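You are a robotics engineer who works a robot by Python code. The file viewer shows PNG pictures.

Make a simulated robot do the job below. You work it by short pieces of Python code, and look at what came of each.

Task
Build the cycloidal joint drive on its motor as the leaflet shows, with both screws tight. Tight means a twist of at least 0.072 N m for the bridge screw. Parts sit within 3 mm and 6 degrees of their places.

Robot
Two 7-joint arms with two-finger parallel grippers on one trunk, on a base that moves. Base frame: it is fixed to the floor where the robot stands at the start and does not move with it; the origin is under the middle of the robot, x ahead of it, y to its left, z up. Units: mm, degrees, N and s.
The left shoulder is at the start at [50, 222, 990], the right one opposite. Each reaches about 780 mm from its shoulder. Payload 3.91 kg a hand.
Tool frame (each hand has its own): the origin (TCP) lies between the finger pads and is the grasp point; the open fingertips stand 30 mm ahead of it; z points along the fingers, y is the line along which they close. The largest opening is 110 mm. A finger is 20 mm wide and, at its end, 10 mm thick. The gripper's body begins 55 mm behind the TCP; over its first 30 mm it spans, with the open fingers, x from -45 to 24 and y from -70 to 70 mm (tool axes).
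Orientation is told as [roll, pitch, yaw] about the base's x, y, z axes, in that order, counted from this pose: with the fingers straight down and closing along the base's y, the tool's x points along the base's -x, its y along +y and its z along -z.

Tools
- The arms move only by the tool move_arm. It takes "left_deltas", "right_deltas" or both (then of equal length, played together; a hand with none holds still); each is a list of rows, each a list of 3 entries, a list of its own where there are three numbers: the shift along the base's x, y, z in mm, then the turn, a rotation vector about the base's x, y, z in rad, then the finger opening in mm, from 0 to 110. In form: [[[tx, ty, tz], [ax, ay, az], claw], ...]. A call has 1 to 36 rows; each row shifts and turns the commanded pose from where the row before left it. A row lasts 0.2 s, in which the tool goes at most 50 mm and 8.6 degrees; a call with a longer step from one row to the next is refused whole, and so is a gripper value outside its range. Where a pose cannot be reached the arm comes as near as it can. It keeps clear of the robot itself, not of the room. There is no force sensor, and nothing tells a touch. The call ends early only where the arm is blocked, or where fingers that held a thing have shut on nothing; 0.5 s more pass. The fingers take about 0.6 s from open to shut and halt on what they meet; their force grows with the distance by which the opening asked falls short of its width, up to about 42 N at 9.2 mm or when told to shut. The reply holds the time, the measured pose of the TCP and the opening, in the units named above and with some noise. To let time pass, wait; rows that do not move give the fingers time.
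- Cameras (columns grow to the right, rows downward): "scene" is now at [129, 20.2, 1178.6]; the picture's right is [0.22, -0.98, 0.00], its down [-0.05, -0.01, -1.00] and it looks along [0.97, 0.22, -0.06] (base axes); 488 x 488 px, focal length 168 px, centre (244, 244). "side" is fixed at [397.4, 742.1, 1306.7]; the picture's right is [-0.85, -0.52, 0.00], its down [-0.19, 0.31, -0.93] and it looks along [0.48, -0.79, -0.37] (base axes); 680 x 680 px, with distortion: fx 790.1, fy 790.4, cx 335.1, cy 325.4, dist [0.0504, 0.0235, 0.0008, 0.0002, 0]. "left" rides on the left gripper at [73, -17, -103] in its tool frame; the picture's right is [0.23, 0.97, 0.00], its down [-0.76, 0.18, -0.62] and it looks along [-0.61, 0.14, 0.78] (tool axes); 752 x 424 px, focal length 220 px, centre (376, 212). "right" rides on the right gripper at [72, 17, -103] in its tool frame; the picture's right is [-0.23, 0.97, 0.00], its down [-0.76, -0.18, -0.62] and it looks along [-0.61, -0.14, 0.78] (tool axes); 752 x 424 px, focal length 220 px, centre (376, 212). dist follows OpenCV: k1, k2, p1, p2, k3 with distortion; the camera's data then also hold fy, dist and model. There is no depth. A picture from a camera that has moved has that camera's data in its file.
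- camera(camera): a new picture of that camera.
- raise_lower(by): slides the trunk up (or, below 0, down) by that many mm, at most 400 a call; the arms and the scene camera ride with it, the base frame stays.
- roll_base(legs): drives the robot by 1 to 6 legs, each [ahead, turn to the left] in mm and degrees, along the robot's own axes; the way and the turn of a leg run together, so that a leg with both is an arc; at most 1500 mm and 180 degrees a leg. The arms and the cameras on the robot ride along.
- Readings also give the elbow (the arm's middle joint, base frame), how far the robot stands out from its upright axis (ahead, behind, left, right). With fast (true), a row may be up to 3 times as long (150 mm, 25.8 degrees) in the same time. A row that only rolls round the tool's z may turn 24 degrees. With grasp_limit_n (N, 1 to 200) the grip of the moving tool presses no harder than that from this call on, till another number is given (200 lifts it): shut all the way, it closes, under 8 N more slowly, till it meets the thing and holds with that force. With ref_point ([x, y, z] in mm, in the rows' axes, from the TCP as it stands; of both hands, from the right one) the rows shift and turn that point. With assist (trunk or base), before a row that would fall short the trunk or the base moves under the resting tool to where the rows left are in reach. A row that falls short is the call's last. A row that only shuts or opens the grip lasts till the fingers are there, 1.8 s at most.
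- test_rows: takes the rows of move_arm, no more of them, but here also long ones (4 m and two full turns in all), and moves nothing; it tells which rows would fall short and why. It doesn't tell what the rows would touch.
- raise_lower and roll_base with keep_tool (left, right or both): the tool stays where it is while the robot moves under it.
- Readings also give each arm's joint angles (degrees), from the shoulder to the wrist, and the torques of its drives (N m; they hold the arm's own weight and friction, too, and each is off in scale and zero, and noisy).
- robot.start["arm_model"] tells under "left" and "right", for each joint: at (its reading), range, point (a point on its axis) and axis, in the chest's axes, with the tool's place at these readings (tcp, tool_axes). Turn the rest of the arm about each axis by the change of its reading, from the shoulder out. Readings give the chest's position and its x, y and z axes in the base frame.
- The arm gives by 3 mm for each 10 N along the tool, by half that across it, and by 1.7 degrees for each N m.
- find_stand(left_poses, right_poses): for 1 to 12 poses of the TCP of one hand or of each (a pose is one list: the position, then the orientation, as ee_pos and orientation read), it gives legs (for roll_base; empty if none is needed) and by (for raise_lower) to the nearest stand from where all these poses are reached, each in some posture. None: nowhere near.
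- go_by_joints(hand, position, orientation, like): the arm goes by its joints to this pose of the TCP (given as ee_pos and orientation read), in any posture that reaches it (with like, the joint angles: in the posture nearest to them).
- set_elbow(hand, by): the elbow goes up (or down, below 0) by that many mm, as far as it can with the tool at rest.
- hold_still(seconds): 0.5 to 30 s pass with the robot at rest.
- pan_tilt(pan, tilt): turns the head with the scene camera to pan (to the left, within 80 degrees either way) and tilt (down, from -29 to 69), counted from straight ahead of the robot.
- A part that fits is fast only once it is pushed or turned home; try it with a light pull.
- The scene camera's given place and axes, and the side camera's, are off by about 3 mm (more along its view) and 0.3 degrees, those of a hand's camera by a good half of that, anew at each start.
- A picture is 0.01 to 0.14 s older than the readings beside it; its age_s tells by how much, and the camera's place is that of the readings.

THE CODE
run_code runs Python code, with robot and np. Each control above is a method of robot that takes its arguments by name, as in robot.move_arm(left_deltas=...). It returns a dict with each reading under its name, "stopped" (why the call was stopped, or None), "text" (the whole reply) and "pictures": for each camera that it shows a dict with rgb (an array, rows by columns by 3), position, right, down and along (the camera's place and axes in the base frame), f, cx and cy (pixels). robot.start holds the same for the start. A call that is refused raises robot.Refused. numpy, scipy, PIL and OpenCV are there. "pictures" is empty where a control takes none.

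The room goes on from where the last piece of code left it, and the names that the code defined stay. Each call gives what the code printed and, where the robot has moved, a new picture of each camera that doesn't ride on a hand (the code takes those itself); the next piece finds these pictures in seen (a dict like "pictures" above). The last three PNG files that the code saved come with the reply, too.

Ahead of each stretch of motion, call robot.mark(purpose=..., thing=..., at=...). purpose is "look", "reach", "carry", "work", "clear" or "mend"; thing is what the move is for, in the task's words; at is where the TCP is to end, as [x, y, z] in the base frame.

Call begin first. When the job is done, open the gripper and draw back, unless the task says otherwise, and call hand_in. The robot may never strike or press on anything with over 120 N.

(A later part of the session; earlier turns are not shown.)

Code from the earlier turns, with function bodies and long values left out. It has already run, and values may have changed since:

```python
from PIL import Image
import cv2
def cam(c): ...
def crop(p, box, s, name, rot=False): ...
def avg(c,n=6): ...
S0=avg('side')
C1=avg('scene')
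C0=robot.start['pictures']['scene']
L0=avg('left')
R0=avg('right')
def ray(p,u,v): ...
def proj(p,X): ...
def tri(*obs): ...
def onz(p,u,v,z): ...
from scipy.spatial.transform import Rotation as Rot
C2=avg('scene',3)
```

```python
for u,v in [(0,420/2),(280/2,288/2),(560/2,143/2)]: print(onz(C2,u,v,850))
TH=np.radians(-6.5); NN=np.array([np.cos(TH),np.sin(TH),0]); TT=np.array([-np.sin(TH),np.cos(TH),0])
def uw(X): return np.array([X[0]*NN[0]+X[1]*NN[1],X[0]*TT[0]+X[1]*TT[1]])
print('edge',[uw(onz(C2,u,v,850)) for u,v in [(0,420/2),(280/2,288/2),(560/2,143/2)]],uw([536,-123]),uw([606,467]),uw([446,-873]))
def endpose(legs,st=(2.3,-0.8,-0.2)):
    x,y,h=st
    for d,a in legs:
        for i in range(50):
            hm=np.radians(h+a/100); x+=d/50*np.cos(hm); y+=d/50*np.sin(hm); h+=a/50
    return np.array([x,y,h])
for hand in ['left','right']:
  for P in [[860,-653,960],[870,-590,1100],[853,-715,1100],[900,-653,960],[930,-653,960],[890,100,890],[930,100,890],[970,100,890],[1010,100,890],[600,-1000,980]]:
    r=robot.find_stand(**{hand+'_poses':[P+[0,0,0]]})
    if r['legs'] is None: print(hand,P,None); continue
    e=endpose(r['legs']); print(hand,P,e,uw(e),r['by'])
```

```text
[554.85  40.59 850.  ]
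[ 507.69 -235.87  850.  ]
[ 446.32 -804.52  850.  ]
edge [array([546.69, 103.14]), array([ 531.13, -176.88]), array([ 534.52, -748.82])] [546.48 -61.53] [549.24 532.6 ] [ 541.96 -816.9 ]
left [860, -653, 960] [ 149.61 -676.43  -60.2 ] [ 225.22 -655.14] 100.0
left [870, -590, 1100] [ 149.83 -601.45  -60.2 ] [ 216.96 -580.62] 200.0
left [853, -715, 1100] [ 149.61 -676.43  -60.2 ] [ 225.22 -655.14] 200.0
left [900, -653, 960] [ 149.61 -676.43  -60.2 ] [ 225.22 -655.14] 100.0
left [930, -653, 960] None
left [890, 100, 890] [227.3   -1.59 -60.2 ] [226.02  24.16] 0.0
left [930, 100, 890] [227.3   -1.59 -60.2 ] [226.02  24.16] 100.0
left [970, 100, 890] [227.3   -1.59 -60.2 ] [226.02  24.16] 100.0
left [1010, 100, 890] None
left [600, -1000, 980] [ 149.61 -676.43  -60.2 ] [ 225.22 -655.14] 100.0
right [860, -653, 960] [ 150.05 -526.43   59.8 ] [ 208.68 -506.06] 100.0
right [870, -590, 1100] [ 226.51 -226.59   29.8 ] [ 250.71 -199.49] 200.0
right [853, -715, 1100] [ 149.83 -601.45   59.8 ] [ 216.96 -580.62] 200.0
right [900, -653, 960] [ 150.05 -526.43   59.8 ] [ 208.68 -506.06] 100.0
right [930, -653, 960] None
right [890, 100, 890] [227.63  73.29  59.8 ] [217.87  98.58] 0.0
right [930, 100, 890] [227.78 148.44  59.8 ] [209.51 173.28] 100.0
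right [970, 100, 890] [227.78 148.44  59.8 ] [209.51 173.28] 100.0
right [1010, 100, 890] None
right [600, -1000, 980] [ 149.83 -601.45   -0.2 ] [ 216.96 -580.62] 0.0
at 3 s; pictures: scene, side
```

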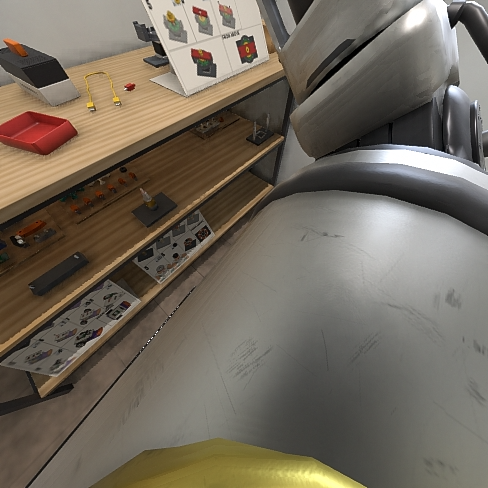

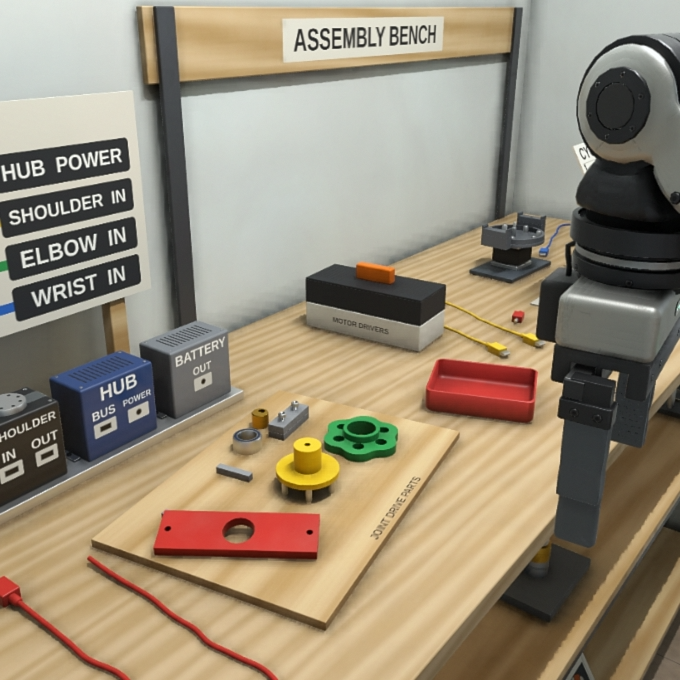

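```python
from scipy.optimize import least_squares
AM=robot.start['arm_model']
def fk(q,hand='left'):
    m=AM[hand]; T=np.eye(4); pts=[]; axs=[]
    for i in range(7):
        a=np.array(m['axis'][i],float); a/=np.linalg.norm(a); p=np.array(m['point'][i],float)
        pts.append(T[:3,:3]@p+T[:3,3]); axs.append(T[:3,:3]@a)
        R=Rot.from_rotvec(a*np.radians(q[i]-m['at'][i])).as_matrix()
        Ti=np.eye(4);Ti[:3,:3]=R;Ti[:3,3]=p-R@p; T=T@Ti
    return T[:3,:3]@np.array(m['tcp'])+T[:3,3], T[:3,:3]@np.array(m['tool_axes']).T, np.array(pts), np.array(axs)
RD=np.diag([-1.,1,-1])
def Rof(o): return Rot.from_euler('xyz',o,degrees=True).as_matrix()@RD
def ik(P,R,base,zc,q0,hand='left',elb=None):
    Rb=Rot.from_euler('z',base[2],degrees=True).as_matrix(); o=np.array([base[0],base[1],zc])
    Pl=Rb.T@(np.array(P)-o); Rl=Rb.T@R; rg=np.array(AM[hand]['range'])
    def f(q):
        p,r,pts,_=fk(q,hand)
        e=[*(p-Pl),*(200*Rot.from_matrix(r@Rl.T).as_rotvec()),*(0.003*(q-q0))]
        if elb is not None: e.append(0.01*(pts[3,2]+zc-elb))
        return e
    s=least_squares(f,np.clip(q0,rg[:,0]+.1,rg[:,1]-.1),bounds=(rg[:,0],rg[:,1]))
    p,r,pts,_=fk(s.x,hand)
    return s.x,np.linalg.norm(s.fun[:6]),Rb@pts[3]+o
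def UW(u,w): return (u*NN+w*TT)[:2]
q0=np.array(robot.start['left_joint angles'])
for nm,P,wb in [('cam',[890,100,890],250),('cam',[890,100,890],350),('bridge',[781,280,890],250),('bridge',[781,280,890],450),('motor',[860,-653,980],-300),('motor',[860,-653,980],-400),('motorhi',[860,-653,1120],-400)]:
    for yaw in [180,90]:
        qq=q0.copy();qq[6]=0
        print(nm,wb,yaw,*ik(P,Rof([0,0,yaw]),[*UW(225,wb),-96.5],1150,qq,elb=1300))
crop(S0,(220,390,320,465),12,'a.png')
for n,u,v,z in [('strip corner',242,391,856),('strip',100,470,856),('batt top fr',228,331,935),('batt top fl',168,358,935),('batt bot fl',175,418,856),('batt bot fr',230,391,856),('board far l',92,541,856),('board far r',279,391,856),('post',187,322,935)]:
    print(n,onz(S0,u,v+5,z))
print('sign top right',tri((S0,132,91+5),(C0,275,228)),tri((S0,150,282+5),(C0,275,272)))
```

```text
cam 250 180 [ 30.71 127.44 -96.68  93.2  -41.67  40.05  36.28] 0.0005152866307616168 [ 723.59  205.76 1290.81]
cam 250 90 [ 33.04 127.6  -97.12  93.19 -44.28  41.06 -52.06] 0.000887252091650577 [ 723.8   211.96 1287.72]
cam 350 180 [ 11.2  121.25 -74.11  89.86 -39.2   41.22  47.02] 0.0011030780026030401 [ 743.49  238.78 1286.39]
cam 350 90 [ 13.9  120.86 -74.92  89.85 -41.92  42.19 -41.28] 0.0014319914128414805 [ 745.16  244.84 1283.35]
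bridge 250 180 [  34.76  147.   -127.7   115.17  -28.65   21.71    2.  ] 0.005457548592467114 [ 657.93  274.78 1341.03]
bridge 250 90 [  34.76  147.   -127.7   115.17  -28.67   21.72  -87.98] 0.0062002445249231385 [ 657.93  274.79 1341.02]
bridge 450 180 [ 43.71 136.75 -95.2  124.75 -79.8   40.81  78.18] 0.0007668891320565599 [ 722.71  462.87 1295.6 ]
bridge 450 90 [ 43.98 136.77 -95.27 124.75 -79.94  41.02 -11.76] 0.00033573743273863975 [ 722.75  463.62 1294.94]
motor -300 180 [-16.53 121.75 -45.13  62.24 -24.79  63.    41.93] 0.002436483579798233 [ 657.43 -482.22 1284.57]
motor -300 90 [-14.67 120.77 -44.38  62.23 -27.73  63.63 -46.65] 0.0028586186213015604 [ 660.36 -477.22 1282.03]
motor -400 180 [ 18.27 122.94 -69.37  73.86 -40.48  62.16  41.75] 0.0007296027361743249 [ 656.14 -488.31 1291.  ]
motor -400 90 [ 19.6  122.66 -69.44  73.85 -41.83  62.69 -47.57] 0.0010225630678384623 [ 657.17 -485.56 1288.85]
motorhi -400 180 [ 30.4  125.92 -51.55  64.29 -56.17  90.57  46.56] 0.000346779091937501 [ 650.1  -455.34 1295.98]
motorhi -400 90 [ 30.78 125.73 -51.38  64.28 -56.64  90.83 -43.27] 0.0004874114805070216 [ 650.67 -454.87 1294.83]
strip corner [966.6   36.35 856.  ]
strip [980.72 258.83 856.  ]
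batt top fr [983.11  37.68 935.  ]
batt top fl [990.42 137.18 935.  ]
batt bot fl [990.66 133.62 856.  ]
batt bot fr [979.57  44.22 856.  ]
board far l [897.3  345.99 856.  ]
board far r [926.58  12.03 856.  ]
post [1046.59   41.01  935.  ]
sign top right (array([1086.61,   59.06, 1216.23]), [array([0. , 0.5]), array([ 0. , -0.1])]) (array([1091.2 ,   54.64,  974.9 ]), [array([0.7, 7.3]), array([ 0.4, -1.6])])
at 3 s; pictures: a.png
```

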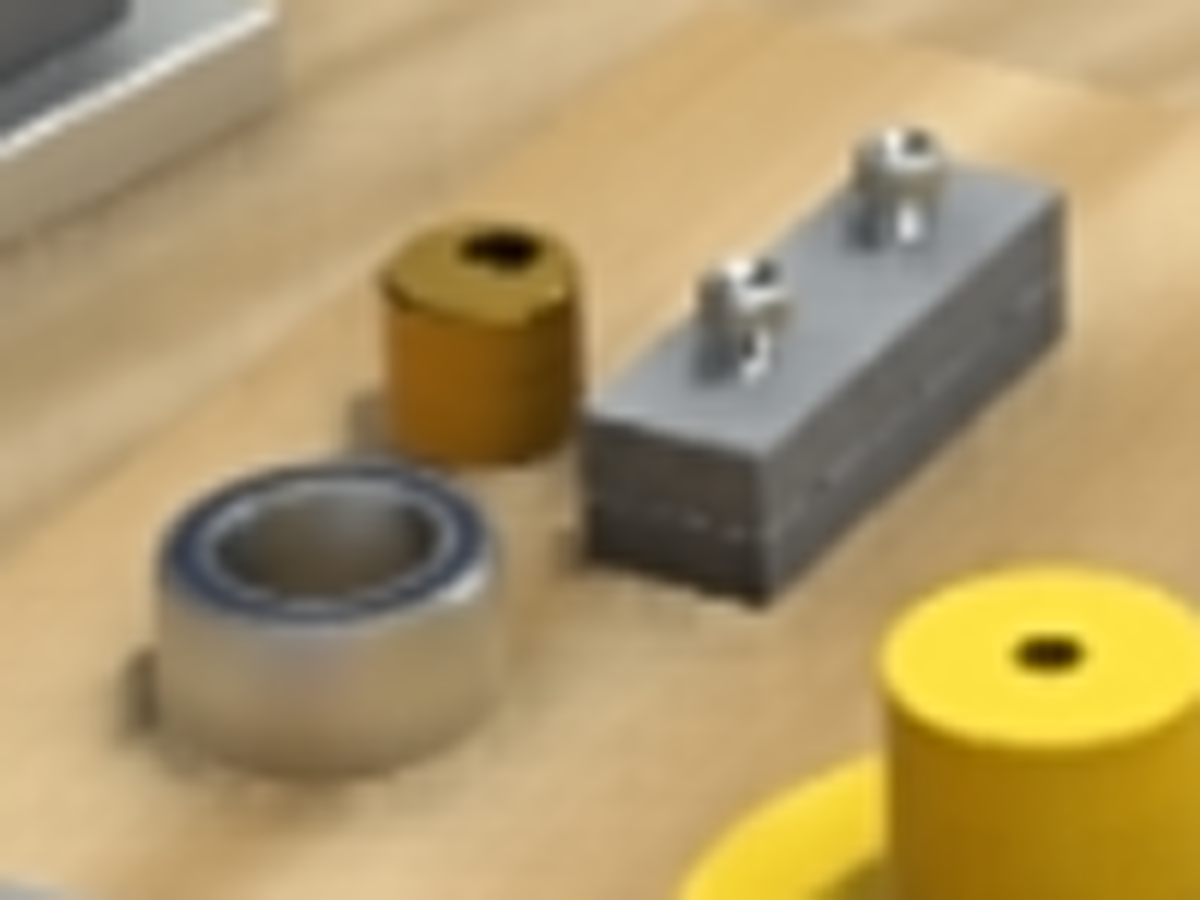

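```python
print('bin',onz(L0,735,140,0),uw(onz(L0,735,140,0)))
def show(r):
    print('stopped',r['stopped'],'t',r.get('time_s'))
    for k in ['left_ee_pos','left_orientation','left_gripper_width','left_joint angles','left_joint torques','left_elbow','robot x, y, heading','chest position']:
        print(' ',k,r.get(k))
robot.mark(purpose='reach',thing='eccentric cam',at=[890,100,1000])
r=robot.raise_lower(by=170); show(r)
r=robot.roll_base(legs=[[222,0],[0,-96.3]]); print(r['text'])
print(uw(r['robot x, y, heading']))
LA=avg('left',3); RA=avg('right',3)
crop(LA,(0,0,752,424),2,'a.png',True); crop(RA,(0,0,752,424),1.5,'b.png',True)
```

```text
bin [ 384.98 2292.22    0.  ] [ 123.02 2321.07]
stopped None t 5.7
  left_ee_pos [473.8, 315.5, 1242.9]
  left_orientation [0.0, 0.0, 0.1]
  left_gripper_width 109.9
  left_joint angles [129.8, 42.1, -102.7, 65.8, -68.6, 115.0, -154.8]
  left_joint torques [10.79, -3.6, 5.46, -1.01, 0.06, 0.28, -0.08]
  left_elbow [229.8, 409.0, 1306.5]
  robot x, y, heading [2.3, -0.8, -0.2]
  chest position [-0.0, 0.3, 1159.6]
time_s: 11.5
left_ee_pos: [474.9, -507.7, 1244.5]
left_orientation: [0.0, 0.0, -96.9]
left_gripper_width: 109.9
left_joint angles: [129.8, 42.1, -102.6, 65.7, -68.6, 115.1, -154.8]
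left_joint torques: [10.64, -2.95, 5.24, -0.57, 0.05, 0.15, -0.05]
left_elbow: [595.1, -280.8, 1305.3]
right_ee_pos: [63.4, -443.3, 1291.7]
right_orientation: [-0.1, 0.1, -96.9]
right_gripper_width: 109.8
right_joint angles: [130.7, 15.3, -95.3, 57.4, -58.3, 115.1, -132.5]
right_joint torques: [11.82, 2.0, 3.18, -2.03, 0.04, 0.1, 0.02]
right_elbow: [-92.8, -237.4, 1347.8]
trunk travel left (down, up): [-402.0, 81.0]
robot x, y, heading: [220.7, -1.7, -97.1]
stands out: [519.0, 293.0, 471.0, 347.0]
chest position: [221.4, -0.7, 1159.6]
chest axes: [[-0.1209, -0.9927, 0.0], [0.9927, -0.1209, -0.0002], [0.0002, 0.0, 1.0]]
head pan, tilt: [-55.0, 62.1]
[219.47  23.29]
at 11 s; pictures: scene, side, a.png, b.png
```

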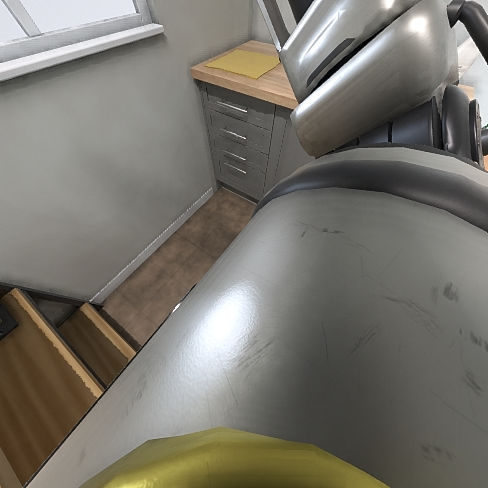

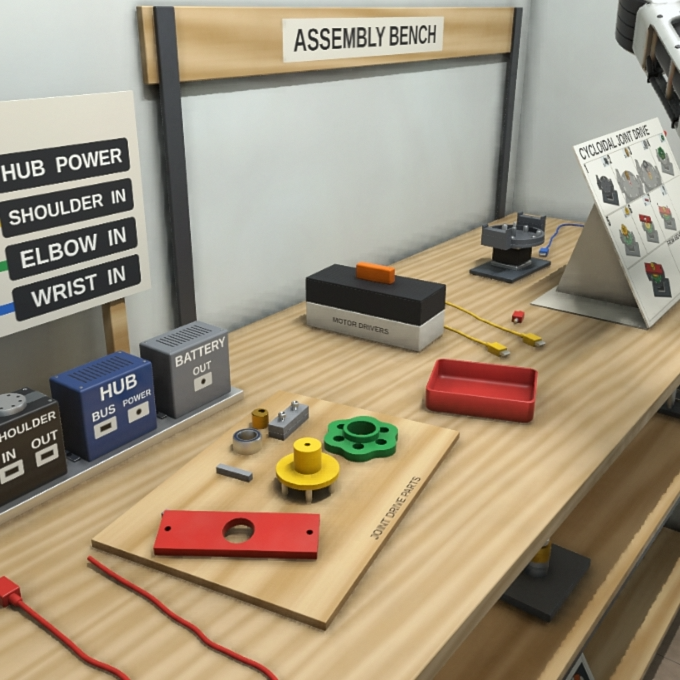

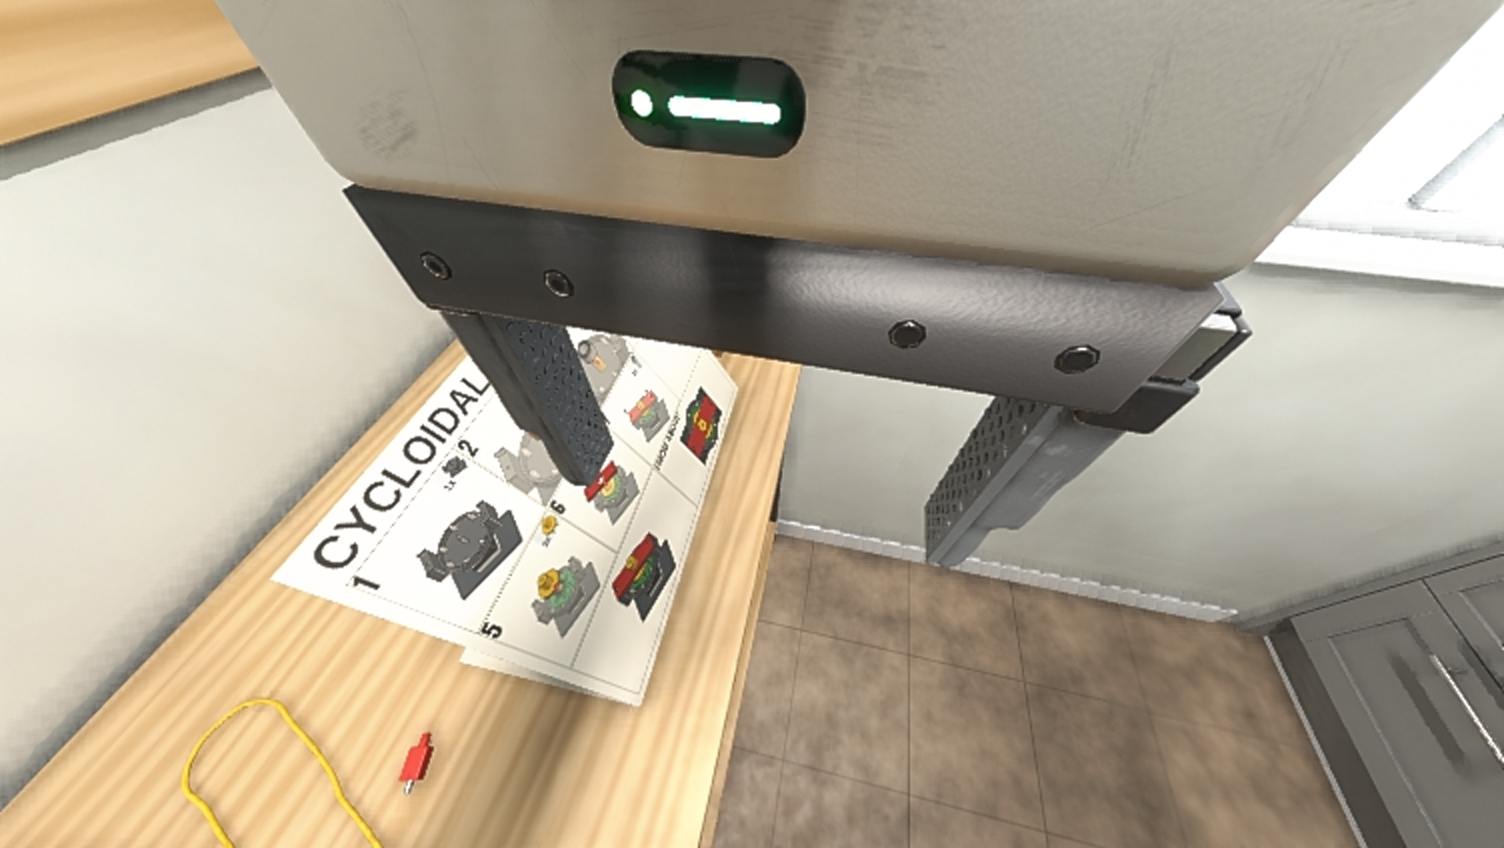

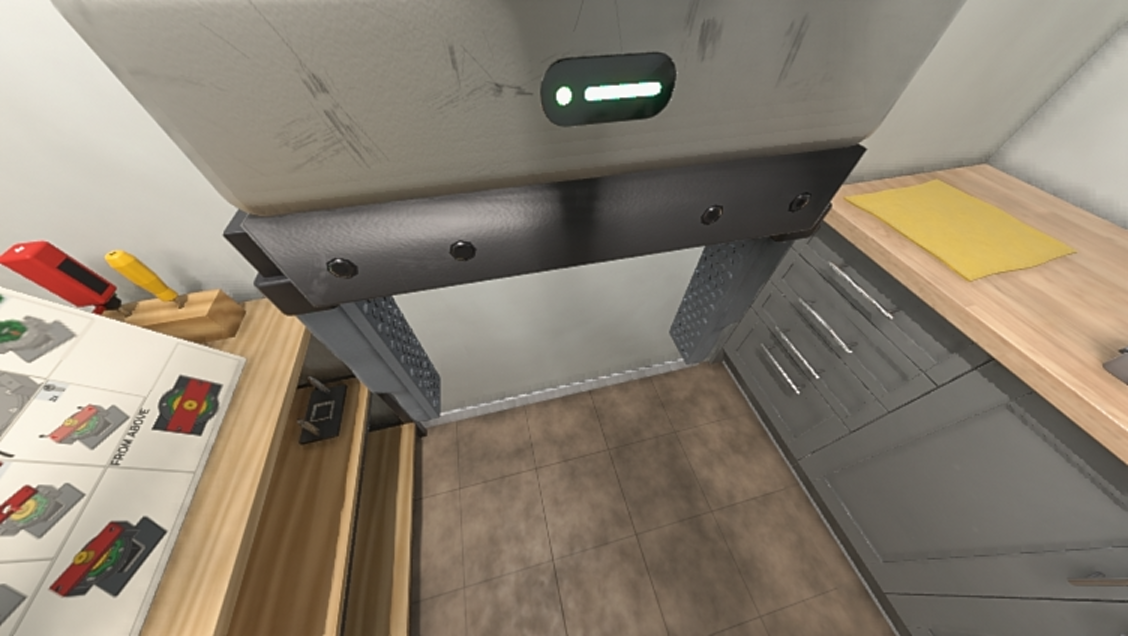

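```python
RA=avg('right',10); LA=avg('left',10); S1=avg('side',10)
crop(RA,(572,184,752,284),8,'a.png',True)
TL,res=tri((S1,573,148+5),(LA,752-271/2,424-579/2),(C1,150+558/5,180+66/5));print(TL,res)
BL,res=tri((S1,647,327+5),(LA,752-640/2,424-706/2),(R0,217.5,205));print(BL,res)
BR,res=tri((RA,752-245/1.5,424-358/1.5),(LA,752-738/2,424-388/2),(R0,46,224));print(BR,res)
def rect(p,O,A,B,W,H,name=None):
    gx,gy=np.meshgrid(np.linspace(0,1,W),np.linspace(0,1,H))
    X=np.array(O)+gx[...,None]*np.array(A)+gy[...,None]*np.array(B)
    m=proj(p,X.reshape(-1,3)).reshape(H,W,2).astype(np.float32)
    im=cv2.remap(p['rgb'],m[...,0],m[...,1],cv2.INTER_CUBIC)
    if name: Image.fromarray(im).save(name)
    return im
rect(LA,TL,BR-BL,BL-TL,1400,1000,'b.png');rect(RA,TL,BR-BL,BL-TL,1400,1000,'c.png')
print(uw(TL),uw(BL),uw(BR))
print('wall',[uw(onz(RA,752-u/1.5,424-v/1.5,0)) for u,v in [(440,424),(685,366)]],'cab',[uw(onz(RA,752-u/1.5,424-v/1.5,900)) for u,v in [(835,215),(1128,460)]])
```

```text
[ 728.78 -486.34 1110.27] [array([-2.4, -2.4]), array([-2.3, -3. ]), array([0.7, 0.2])]
[ 580.04 -475.44  849.98] [array([ 0.1, -0.9]), array([0.2, 0.4]), array([ 0.6, -0.7])]
[ 540.79 -894.22  852.9 ] [array([-1.7, -0.5]), array([ 0.6, -0.1]), array([-1.8,  1.3])]
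[ 779.15 -400.72] [ 630.13 -406.72] [ 638.54 -827.25]
wall [array([  523.71, -1001.8 ]), array([ -629.64, -1014.99])] cab [array([-711.18, -906.75]), array([-681.75, -303.38])]
at 11 s; pictures: a.png, b.png, c.png
```

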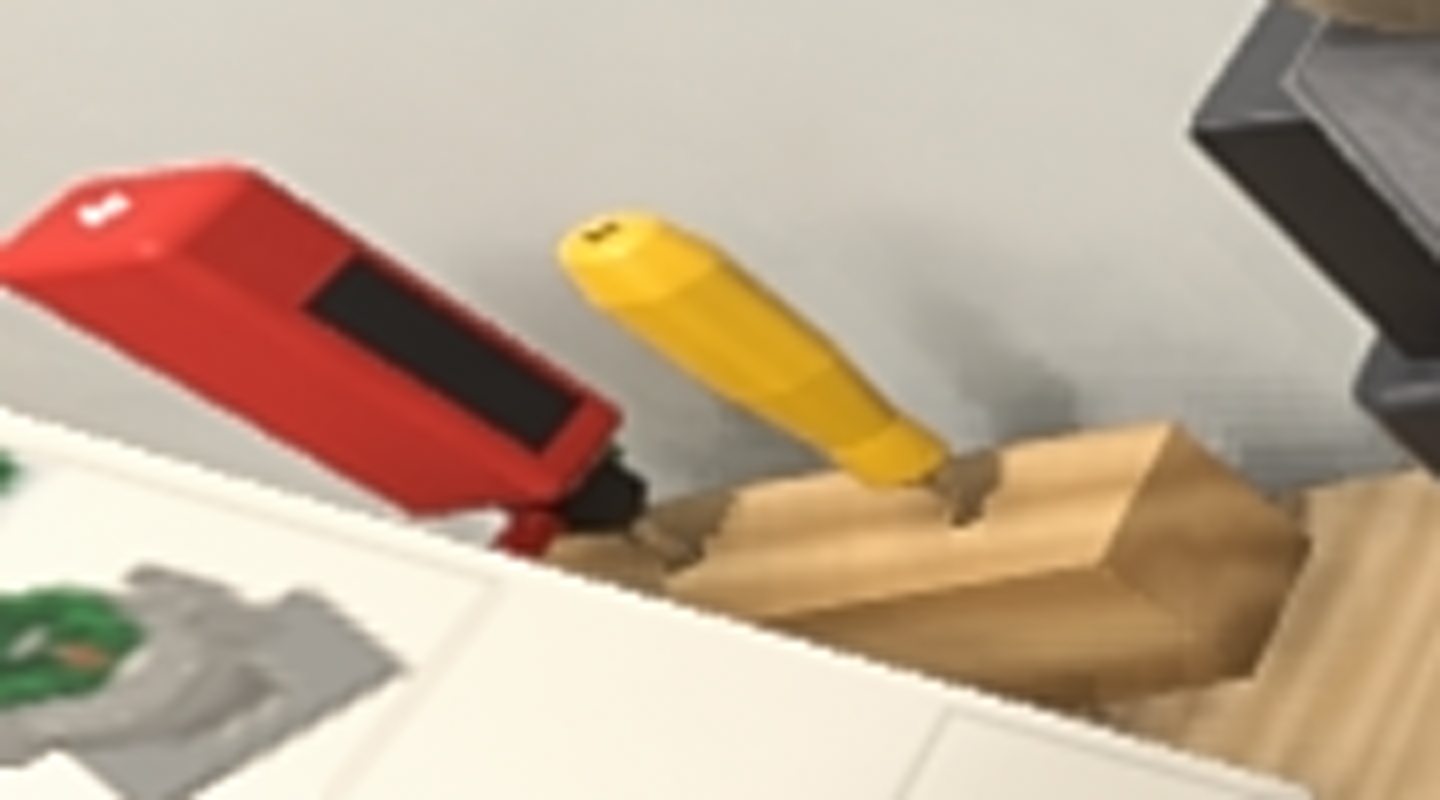

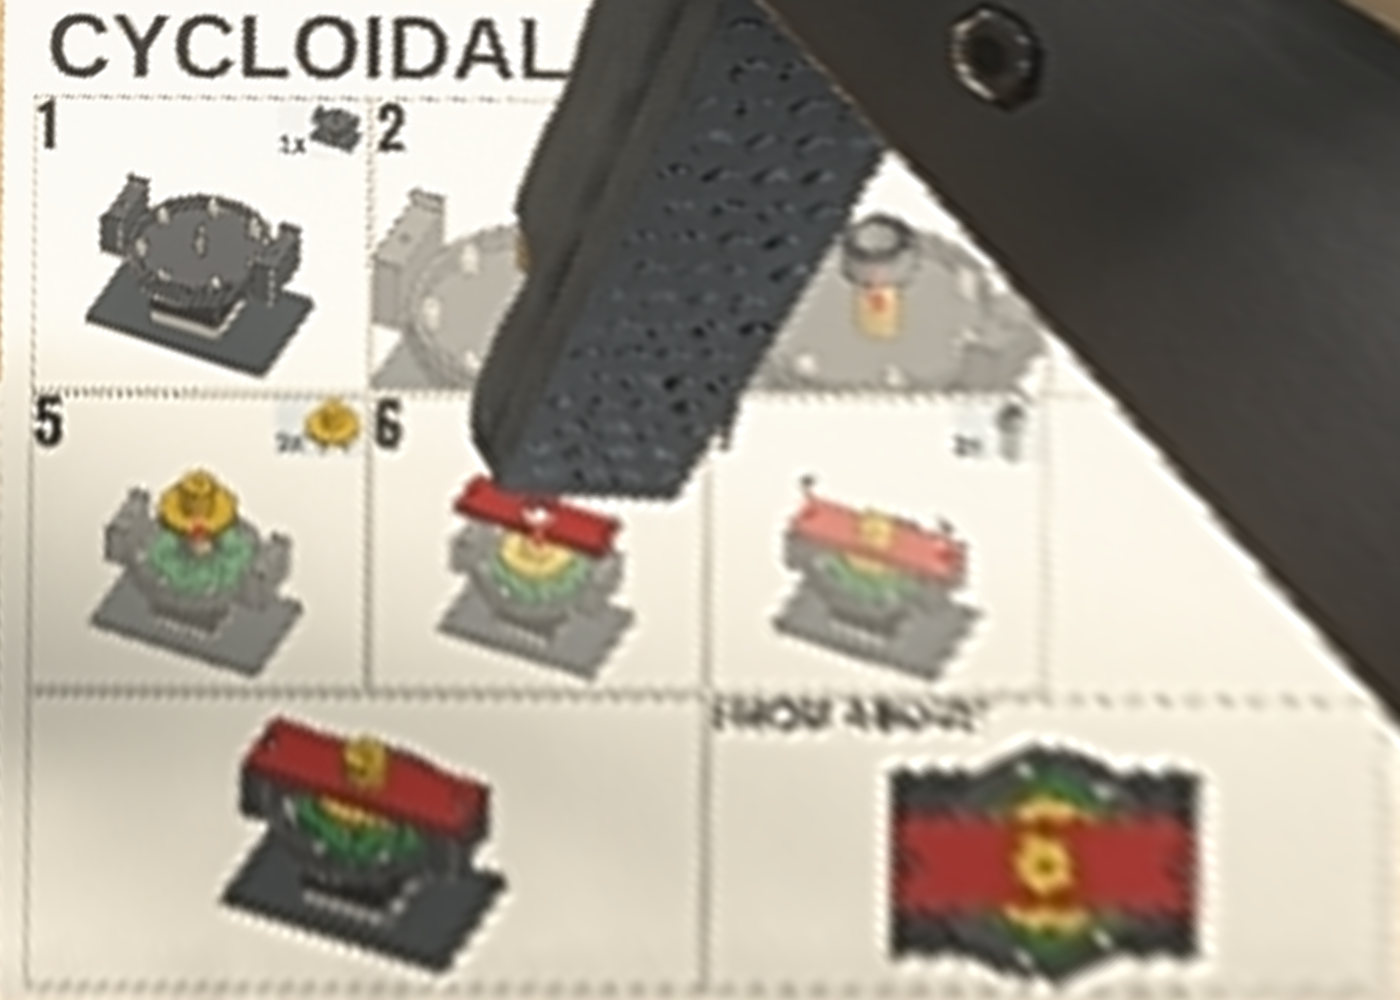

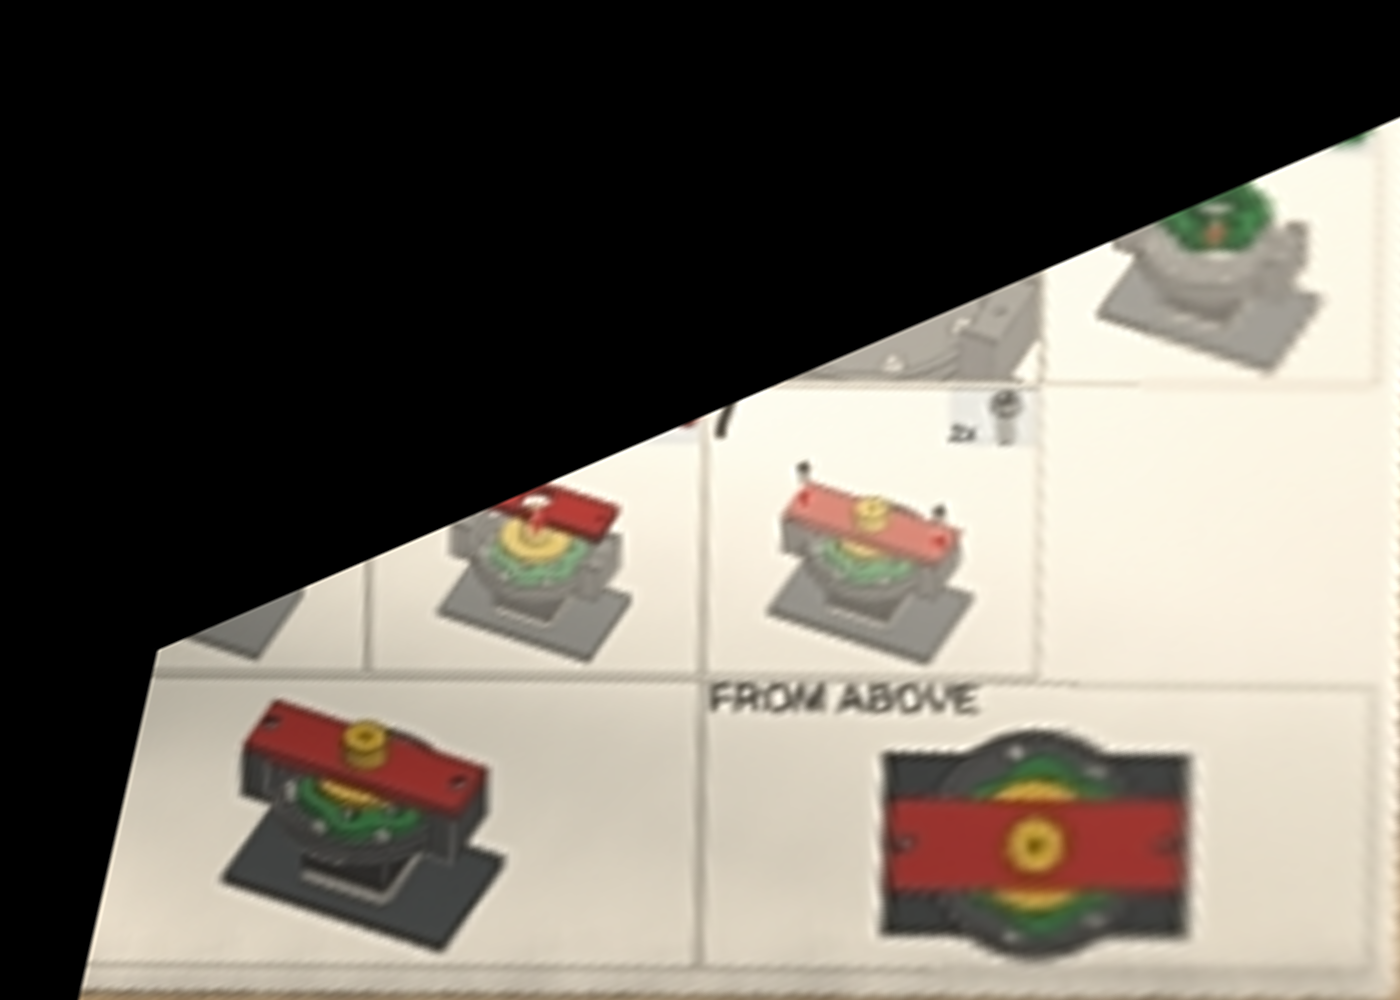

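```python
rect(R0,TL,BR-BL,BL-TL,1500,1070,'a.png')
rect(LA,TL+0.1*(BL-TL),0.3*(BR-BL),0.3*(BL-TL),1000,714,'b.png')
crop(S1,(490,205,540,255),20,'c.png')
```

```text
at 11 s; pictures: a.png, b.png, c.png
```

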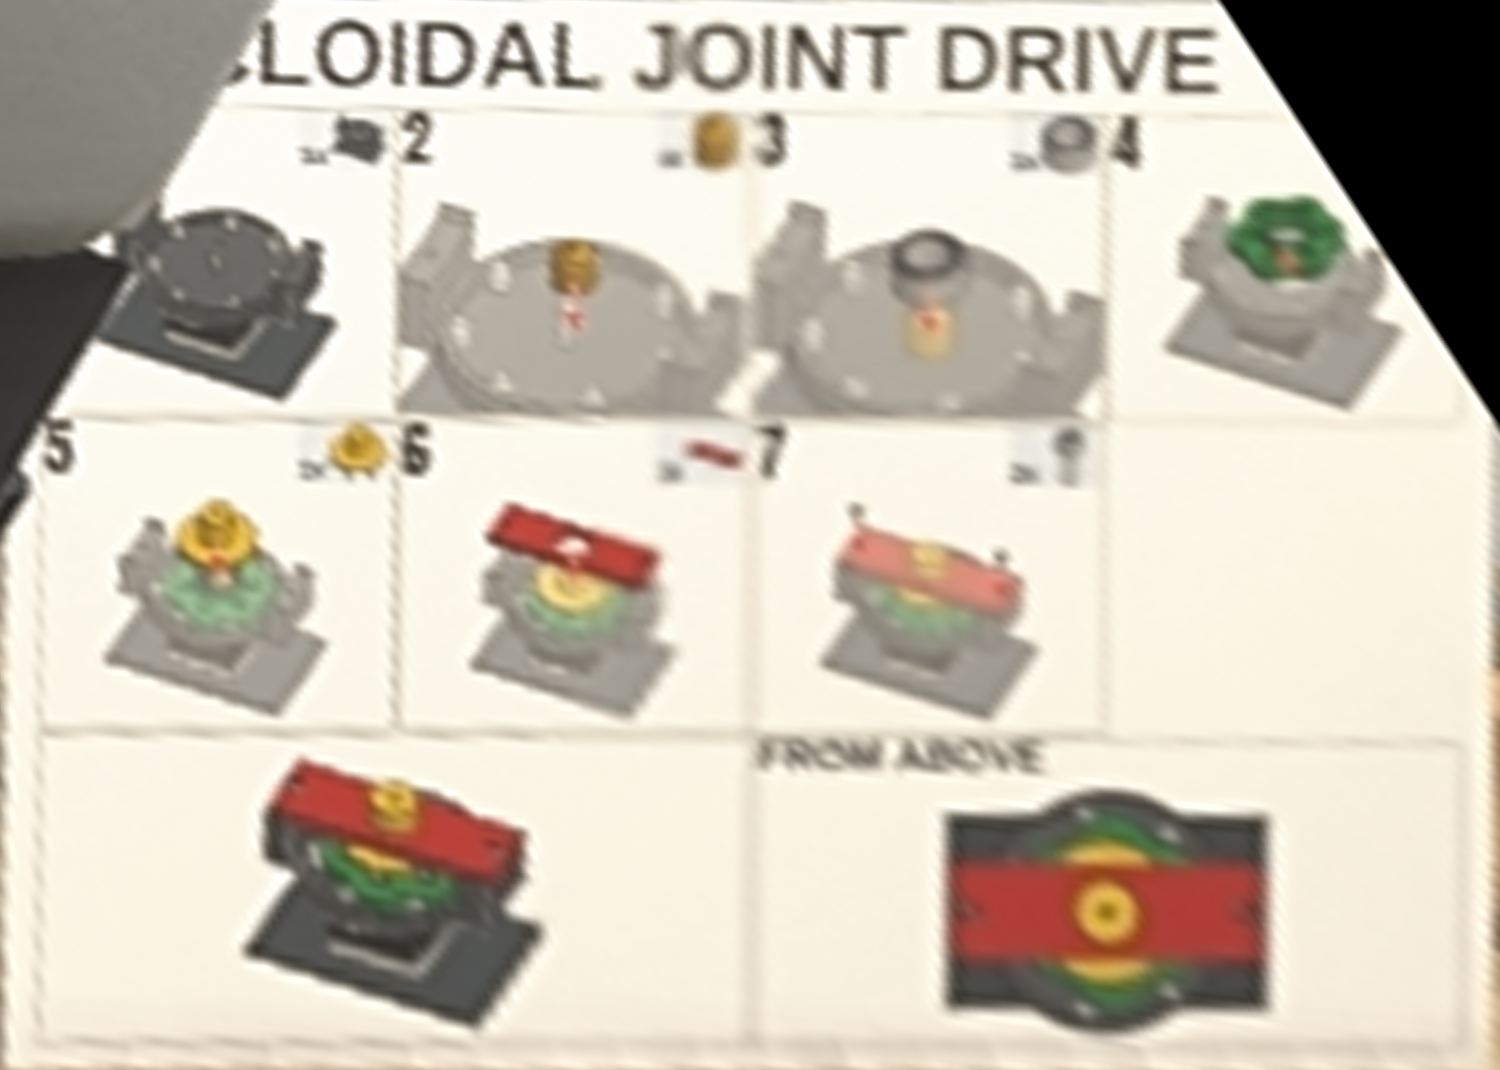

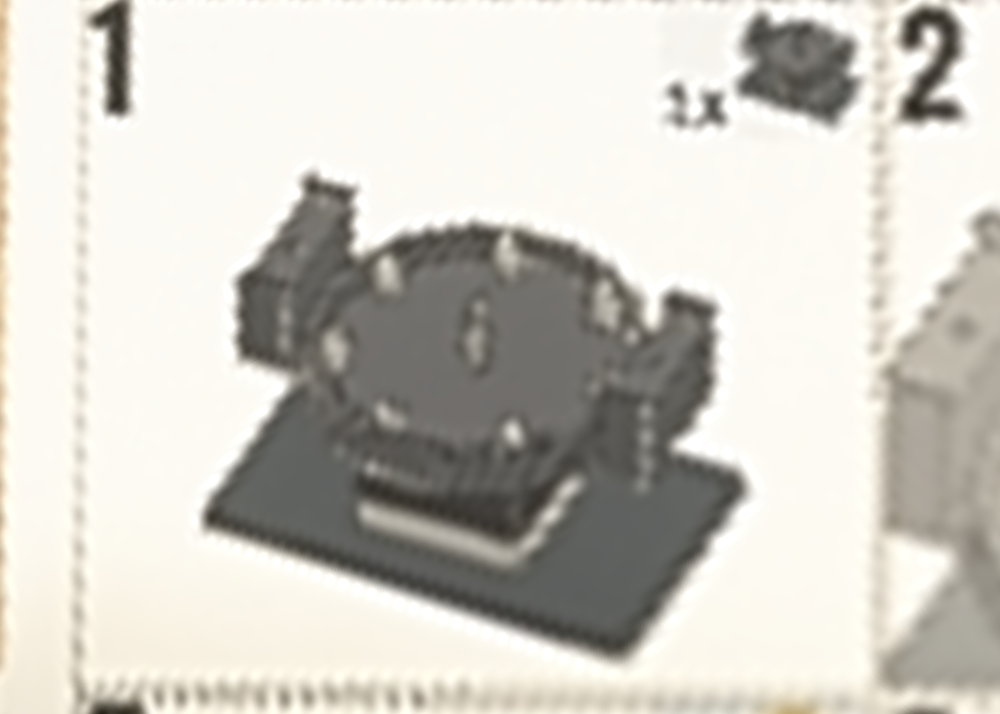

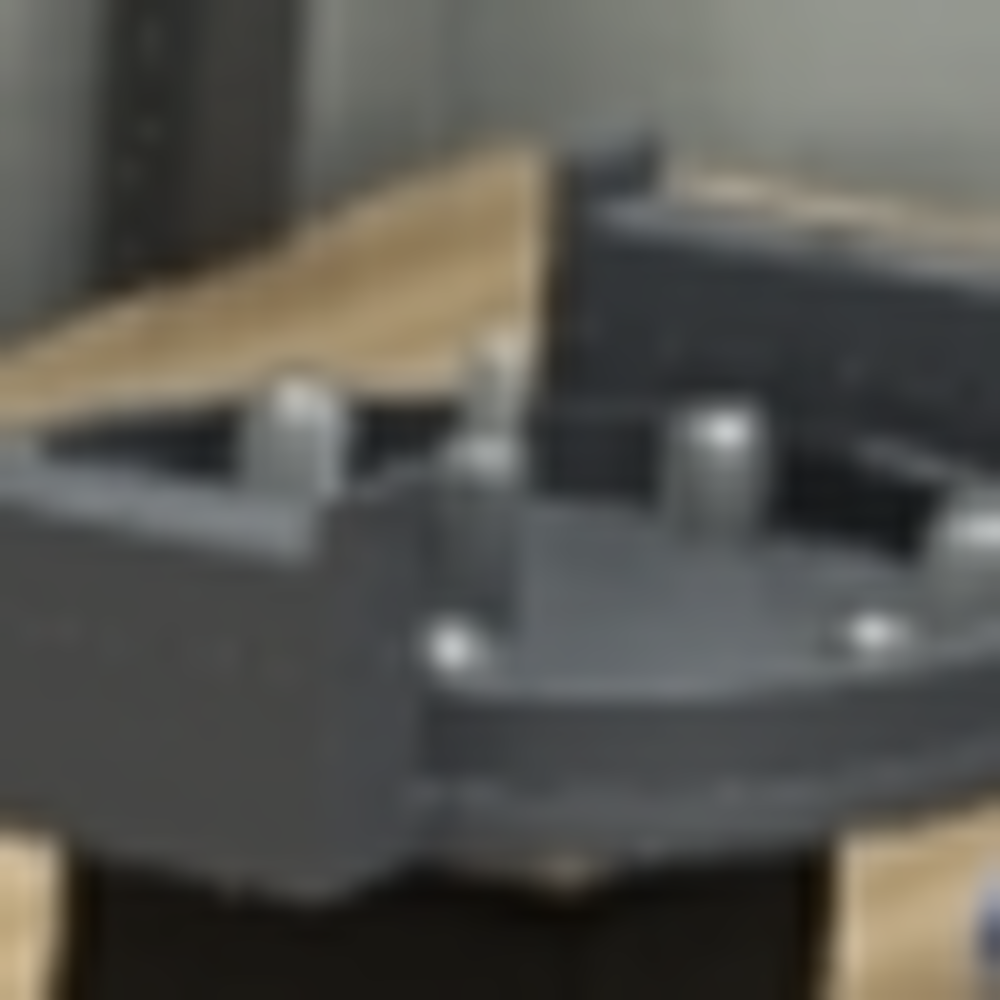

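```python
ST={}
def upd(r):
    global ST
    if 'left_ee_pos' in r: ST=r
    return r
def cur(): return np.array(ST['left_ee_pos'],float),Rof(ST['left_orientation'])
robot.mark(purpose='reach',thing='eccentric cam',at=[890,100,1000])
r=upd(robot.roll_base(legs=[[-280,0]])); show(r); print(uw(r['robot x, y, heading']))
r=upd(robot.pan_tilt(pan=70,tilt=25))
def rows_to(way,grip,g0=None,step=40,astep=8.0,P0=None,ease=True):
    # way: list of (position, rotation vector in degrees since the previous point)
    P=cur()[0] if P0 is None else np.array(P0,float)
    rows=[]
    for Q,rv in way:
        Q=np.array(Q,float); rv=np.array([0,0,rv] if np.isscalar(rv) else rv,float)
        n=max(1,int(np.ceil(max(np.linalg.norm(Q-P)/step,np.linalg.norm(rv)/astep))))
        for i in range(n): rows.append([((Q-P)/n).tolist(),np.radians(rv/n).tolist(),0])
        P=Q
    for i,rw in enumerate(rows): rw[2]=float(grip)
    return rows
for yaw in [180,0,-20]:
    rows=rows_to([([880,100,1020],yaw-ST['left_orientation'][2])],40)
    print(yaw,len(rows),robot.test_rows(left_deltas=rows)['text'])
print('cam top',onz(S1,220+480/12,390+268/12+5,874),'hole',onz(S1,220+503/12,390+248/12+5,874))
print('holder',[onz(S1,220+u/12,390+v/12+5,871) for u,v in [(583,415),(762,452),(1068,192)]],'bearing',onz(S1,220+328/12,390+541/12+5,872))
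```

```text
stopped None t 13.7
  left_ee_pos [509.0, -231.8, 1245.7]
  left_orientation [0.1, 0.1, -96.8]
  left_gripper_width 109.9
  left_joint angles [129.8, 42.1, -102.6, 65.7, -68.6, 115.1, -154.8]
  left_joint torques [10.44, -3.38, 5.17, -0.57, 0.02, 0.14, -0.02]
  left_elbow [631.5, -5.2, 1308.5]
  robot x, y, heading [252.8, 275.4, -96.7]
  chest position [254.8, 275.5, 1159.4]
[220.   302.25]
180 35 left hand would fall short: row 15, 16, 17, 18, 19, 20, 21, 22, 23, 24, 25, 26, 27, 28, 29, 30, 31, 32, 33, 34, 35 (row 15: joint 1, 6 at its end (1 is at the shoulder); short by 15.0 mm and 7.0 degrees; another posture of the arm reaches the last pose; with assist the robot looks for a place from which the rows are in reach)
0 14 left hand would fall short: row 6, 7, 8, 9, 10, 11, 12, 13, 14 (row 6: joint 1, 6 at its end (1 is at the shoulder); short by 16.0 mm and 3.0 degrees; another posture of the arm reaches the last pose; with assist the robot looks for a place from which the rows are in reach)
-20 14 left hand would fall short: row 6, 7, 8, 9, 10, 11, 12, 13, 14 (row 6: joint 1, 6 at its end (1 is at the shoulder); short by 16.0 mm and 2.0 degrees; another posture of the arm reaches the last pose; with assist the robot looks for a place from which the rows are in reach)
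cam top [892.64  97.17 874.  ] hole [893.16  92.75 874.  ]
holder [array([870.54, 111.05, 871.  ]), array([852.18, 108.1 , 871.  ]), array([856.13,  50.04, 871.  ])] bearing [875.54 143.58 872.  ]
at 16 s; pictures: scene, side
```

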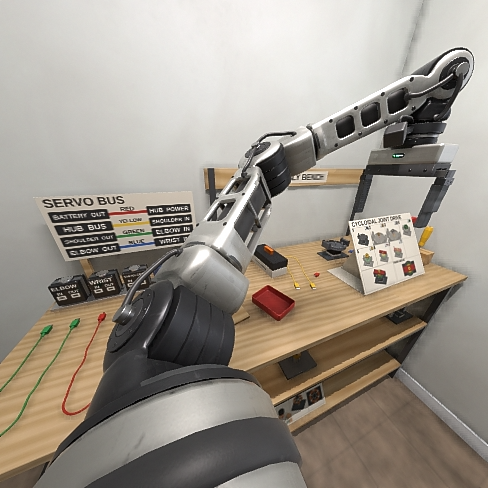

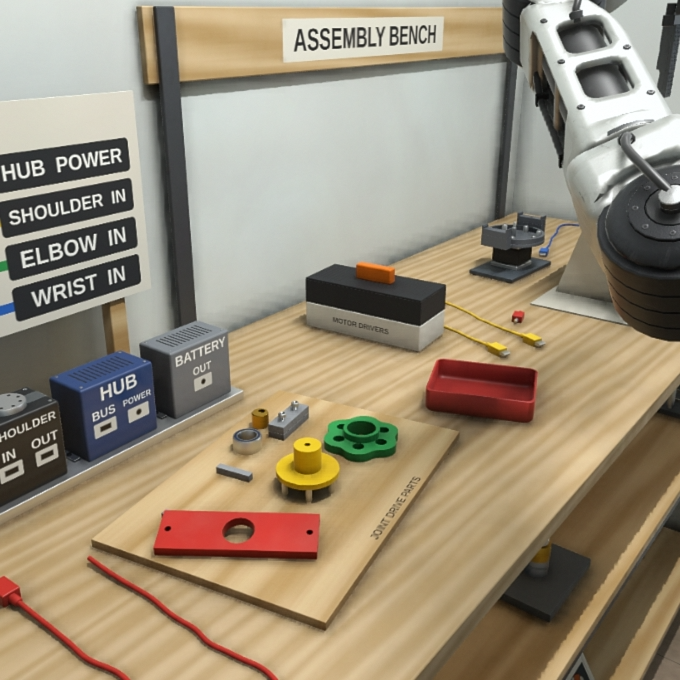

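```python
def base(): return [ST['chest position'][0],ST['chest position'][1],ST['robot x, y, heading'][2]]
q,e,el=ik([885,98,1000],Rof([0,0,0]),base(),1159.5,np.array([30,120,-75,90,-50,60,-130.]),elb=1300)
print(q,e,el)
qs=np.array(ST['left_joint angles'])
Rb=Rot.from_euler('z',base()[2],degrees=True).as_matrix()
for s in np.linspace(0,1,9):
    p,R,pts,_=fk(qs+(q-qs)*s); print(Rb@p+ST['chest position'],Rb@pts[3]+ST['chest position'],(Rb@R)[:,2])
```

```text
[  43.43  133.57  -78.9    93.96  -58.65   65.31 -126.73] 0.00010125557004999278 [ 712.29  300.97 1300.8 ]
[ 512.04 -231.46 1244.61] [ 632.16   -2.77 1305.8 ] [-0.  0. -1.]
[ 556.49 -238.35 1160.5 ] [ 675.89    4.48 1249.95] [-0.17  0.08 -0.98]
[ 603.43 -223.89 1082.35] [ 713.12   33.09 1202.18] [-0.31  0.11 -0.95]
[ 652.96 -190.35 1015.93] [ 741.97   78.69 1169.65] [-0.4   0.1  -0.91]
[ 704.39 -141.16  966.38] [ 760.69  134.54 1157.3 ] [-0.44  0.06 -0.9 ]
[756.12 -81.03 938.05] [ 767.79  192.43 1167.06] [-0.41  0.01 -0.91]
[805.64 -16.08 933.99] [ 762.27  244.   1197.6 ] [-0.32 -0.02 -0.95]
[849.79  46.29 955.21] [ 743.67  281.9  1244.45] [-0.18 -0.03 -0.98]
[885.   98.  999.9] [ 712.29  300.97 1300.7 ] [-0.  0. -1.]
at 16 s; pictures: none, as the robot has not moved
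```

```python
q,e,el=ik([860,110,1070],Rof([0,0,0]),base(),1159.5,np.array([40,125,-70,90,-60,70,-130.]),elb=1320)
print(q,e,el)
r=upd(robot.go_by_joints(hand='left',position=[860,110,1070],orientation=[0,0,0],like=q.tolist())); show(r)
V={}
def snap(name,n=5,side=True):
    p=avg('left',n); p['P']=np.array(ST['left_ee_pos']); p['o']=np.array(ST['left_orientation']); p['g']=ST['left_gripper_width']; p['q']=np.array(ST['left_joint angles'])
    if side: p['side']=avg('side',n)
    V[name]=p; return p
p=snap('a1'); crop(p,(0,0,752,424),2,'a.png',True)
print({a:b for a,b in p.items() if a not in('rgb','side')})
```

```text
[  45.69  142.05  -70.53   98.38  -57.52   75.81 -125.07] 6.507498256712374e-05 [ 684.32  330.95 1320.14]
stopped None t 20.0
  left_ee_pos [859.9, 110.5, 1070.3]
  left_orientation [0.0, 0.1, 0.2]
  left_gripper_width 109.9
  left_joint angles [46.3, 141.9, -70.7, 98.2, -58.0, 76.2, -124.8]
  left_joint torques [-3.73, 7.84, 5.7, -1.76, -0.07, 0.07, 0.01]
  left_elbow [682.9, 334.8, 1319.3]
  robot x, y, heading [252.9, 275.9, -96.7]
  chest position [254.7, 275.6, 1159.5]
{'position': array([ 787.6,   92.4, 1172.3]), 'right': array([-0.23,  0.97, -0.  ]), 'down': array([0.76, 0.18, 0.62]), 'along': array([ 0.61,  0.14, -0.78]), 'f': 220.4, 'cx': 376.0, 'cy': 212.0, 'age_s': 0.051, 'P': array([ 859.9,  110.5, 1070.3]), 'o': array([0. , 0.1, 0.2]), 'g': 109.9, 'q': array([  46.3,  141.9,  -70.7,   98.2,  -58. ,   76.2, -124.8])}
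at 20 s; pictures: scene, side, a.png
```

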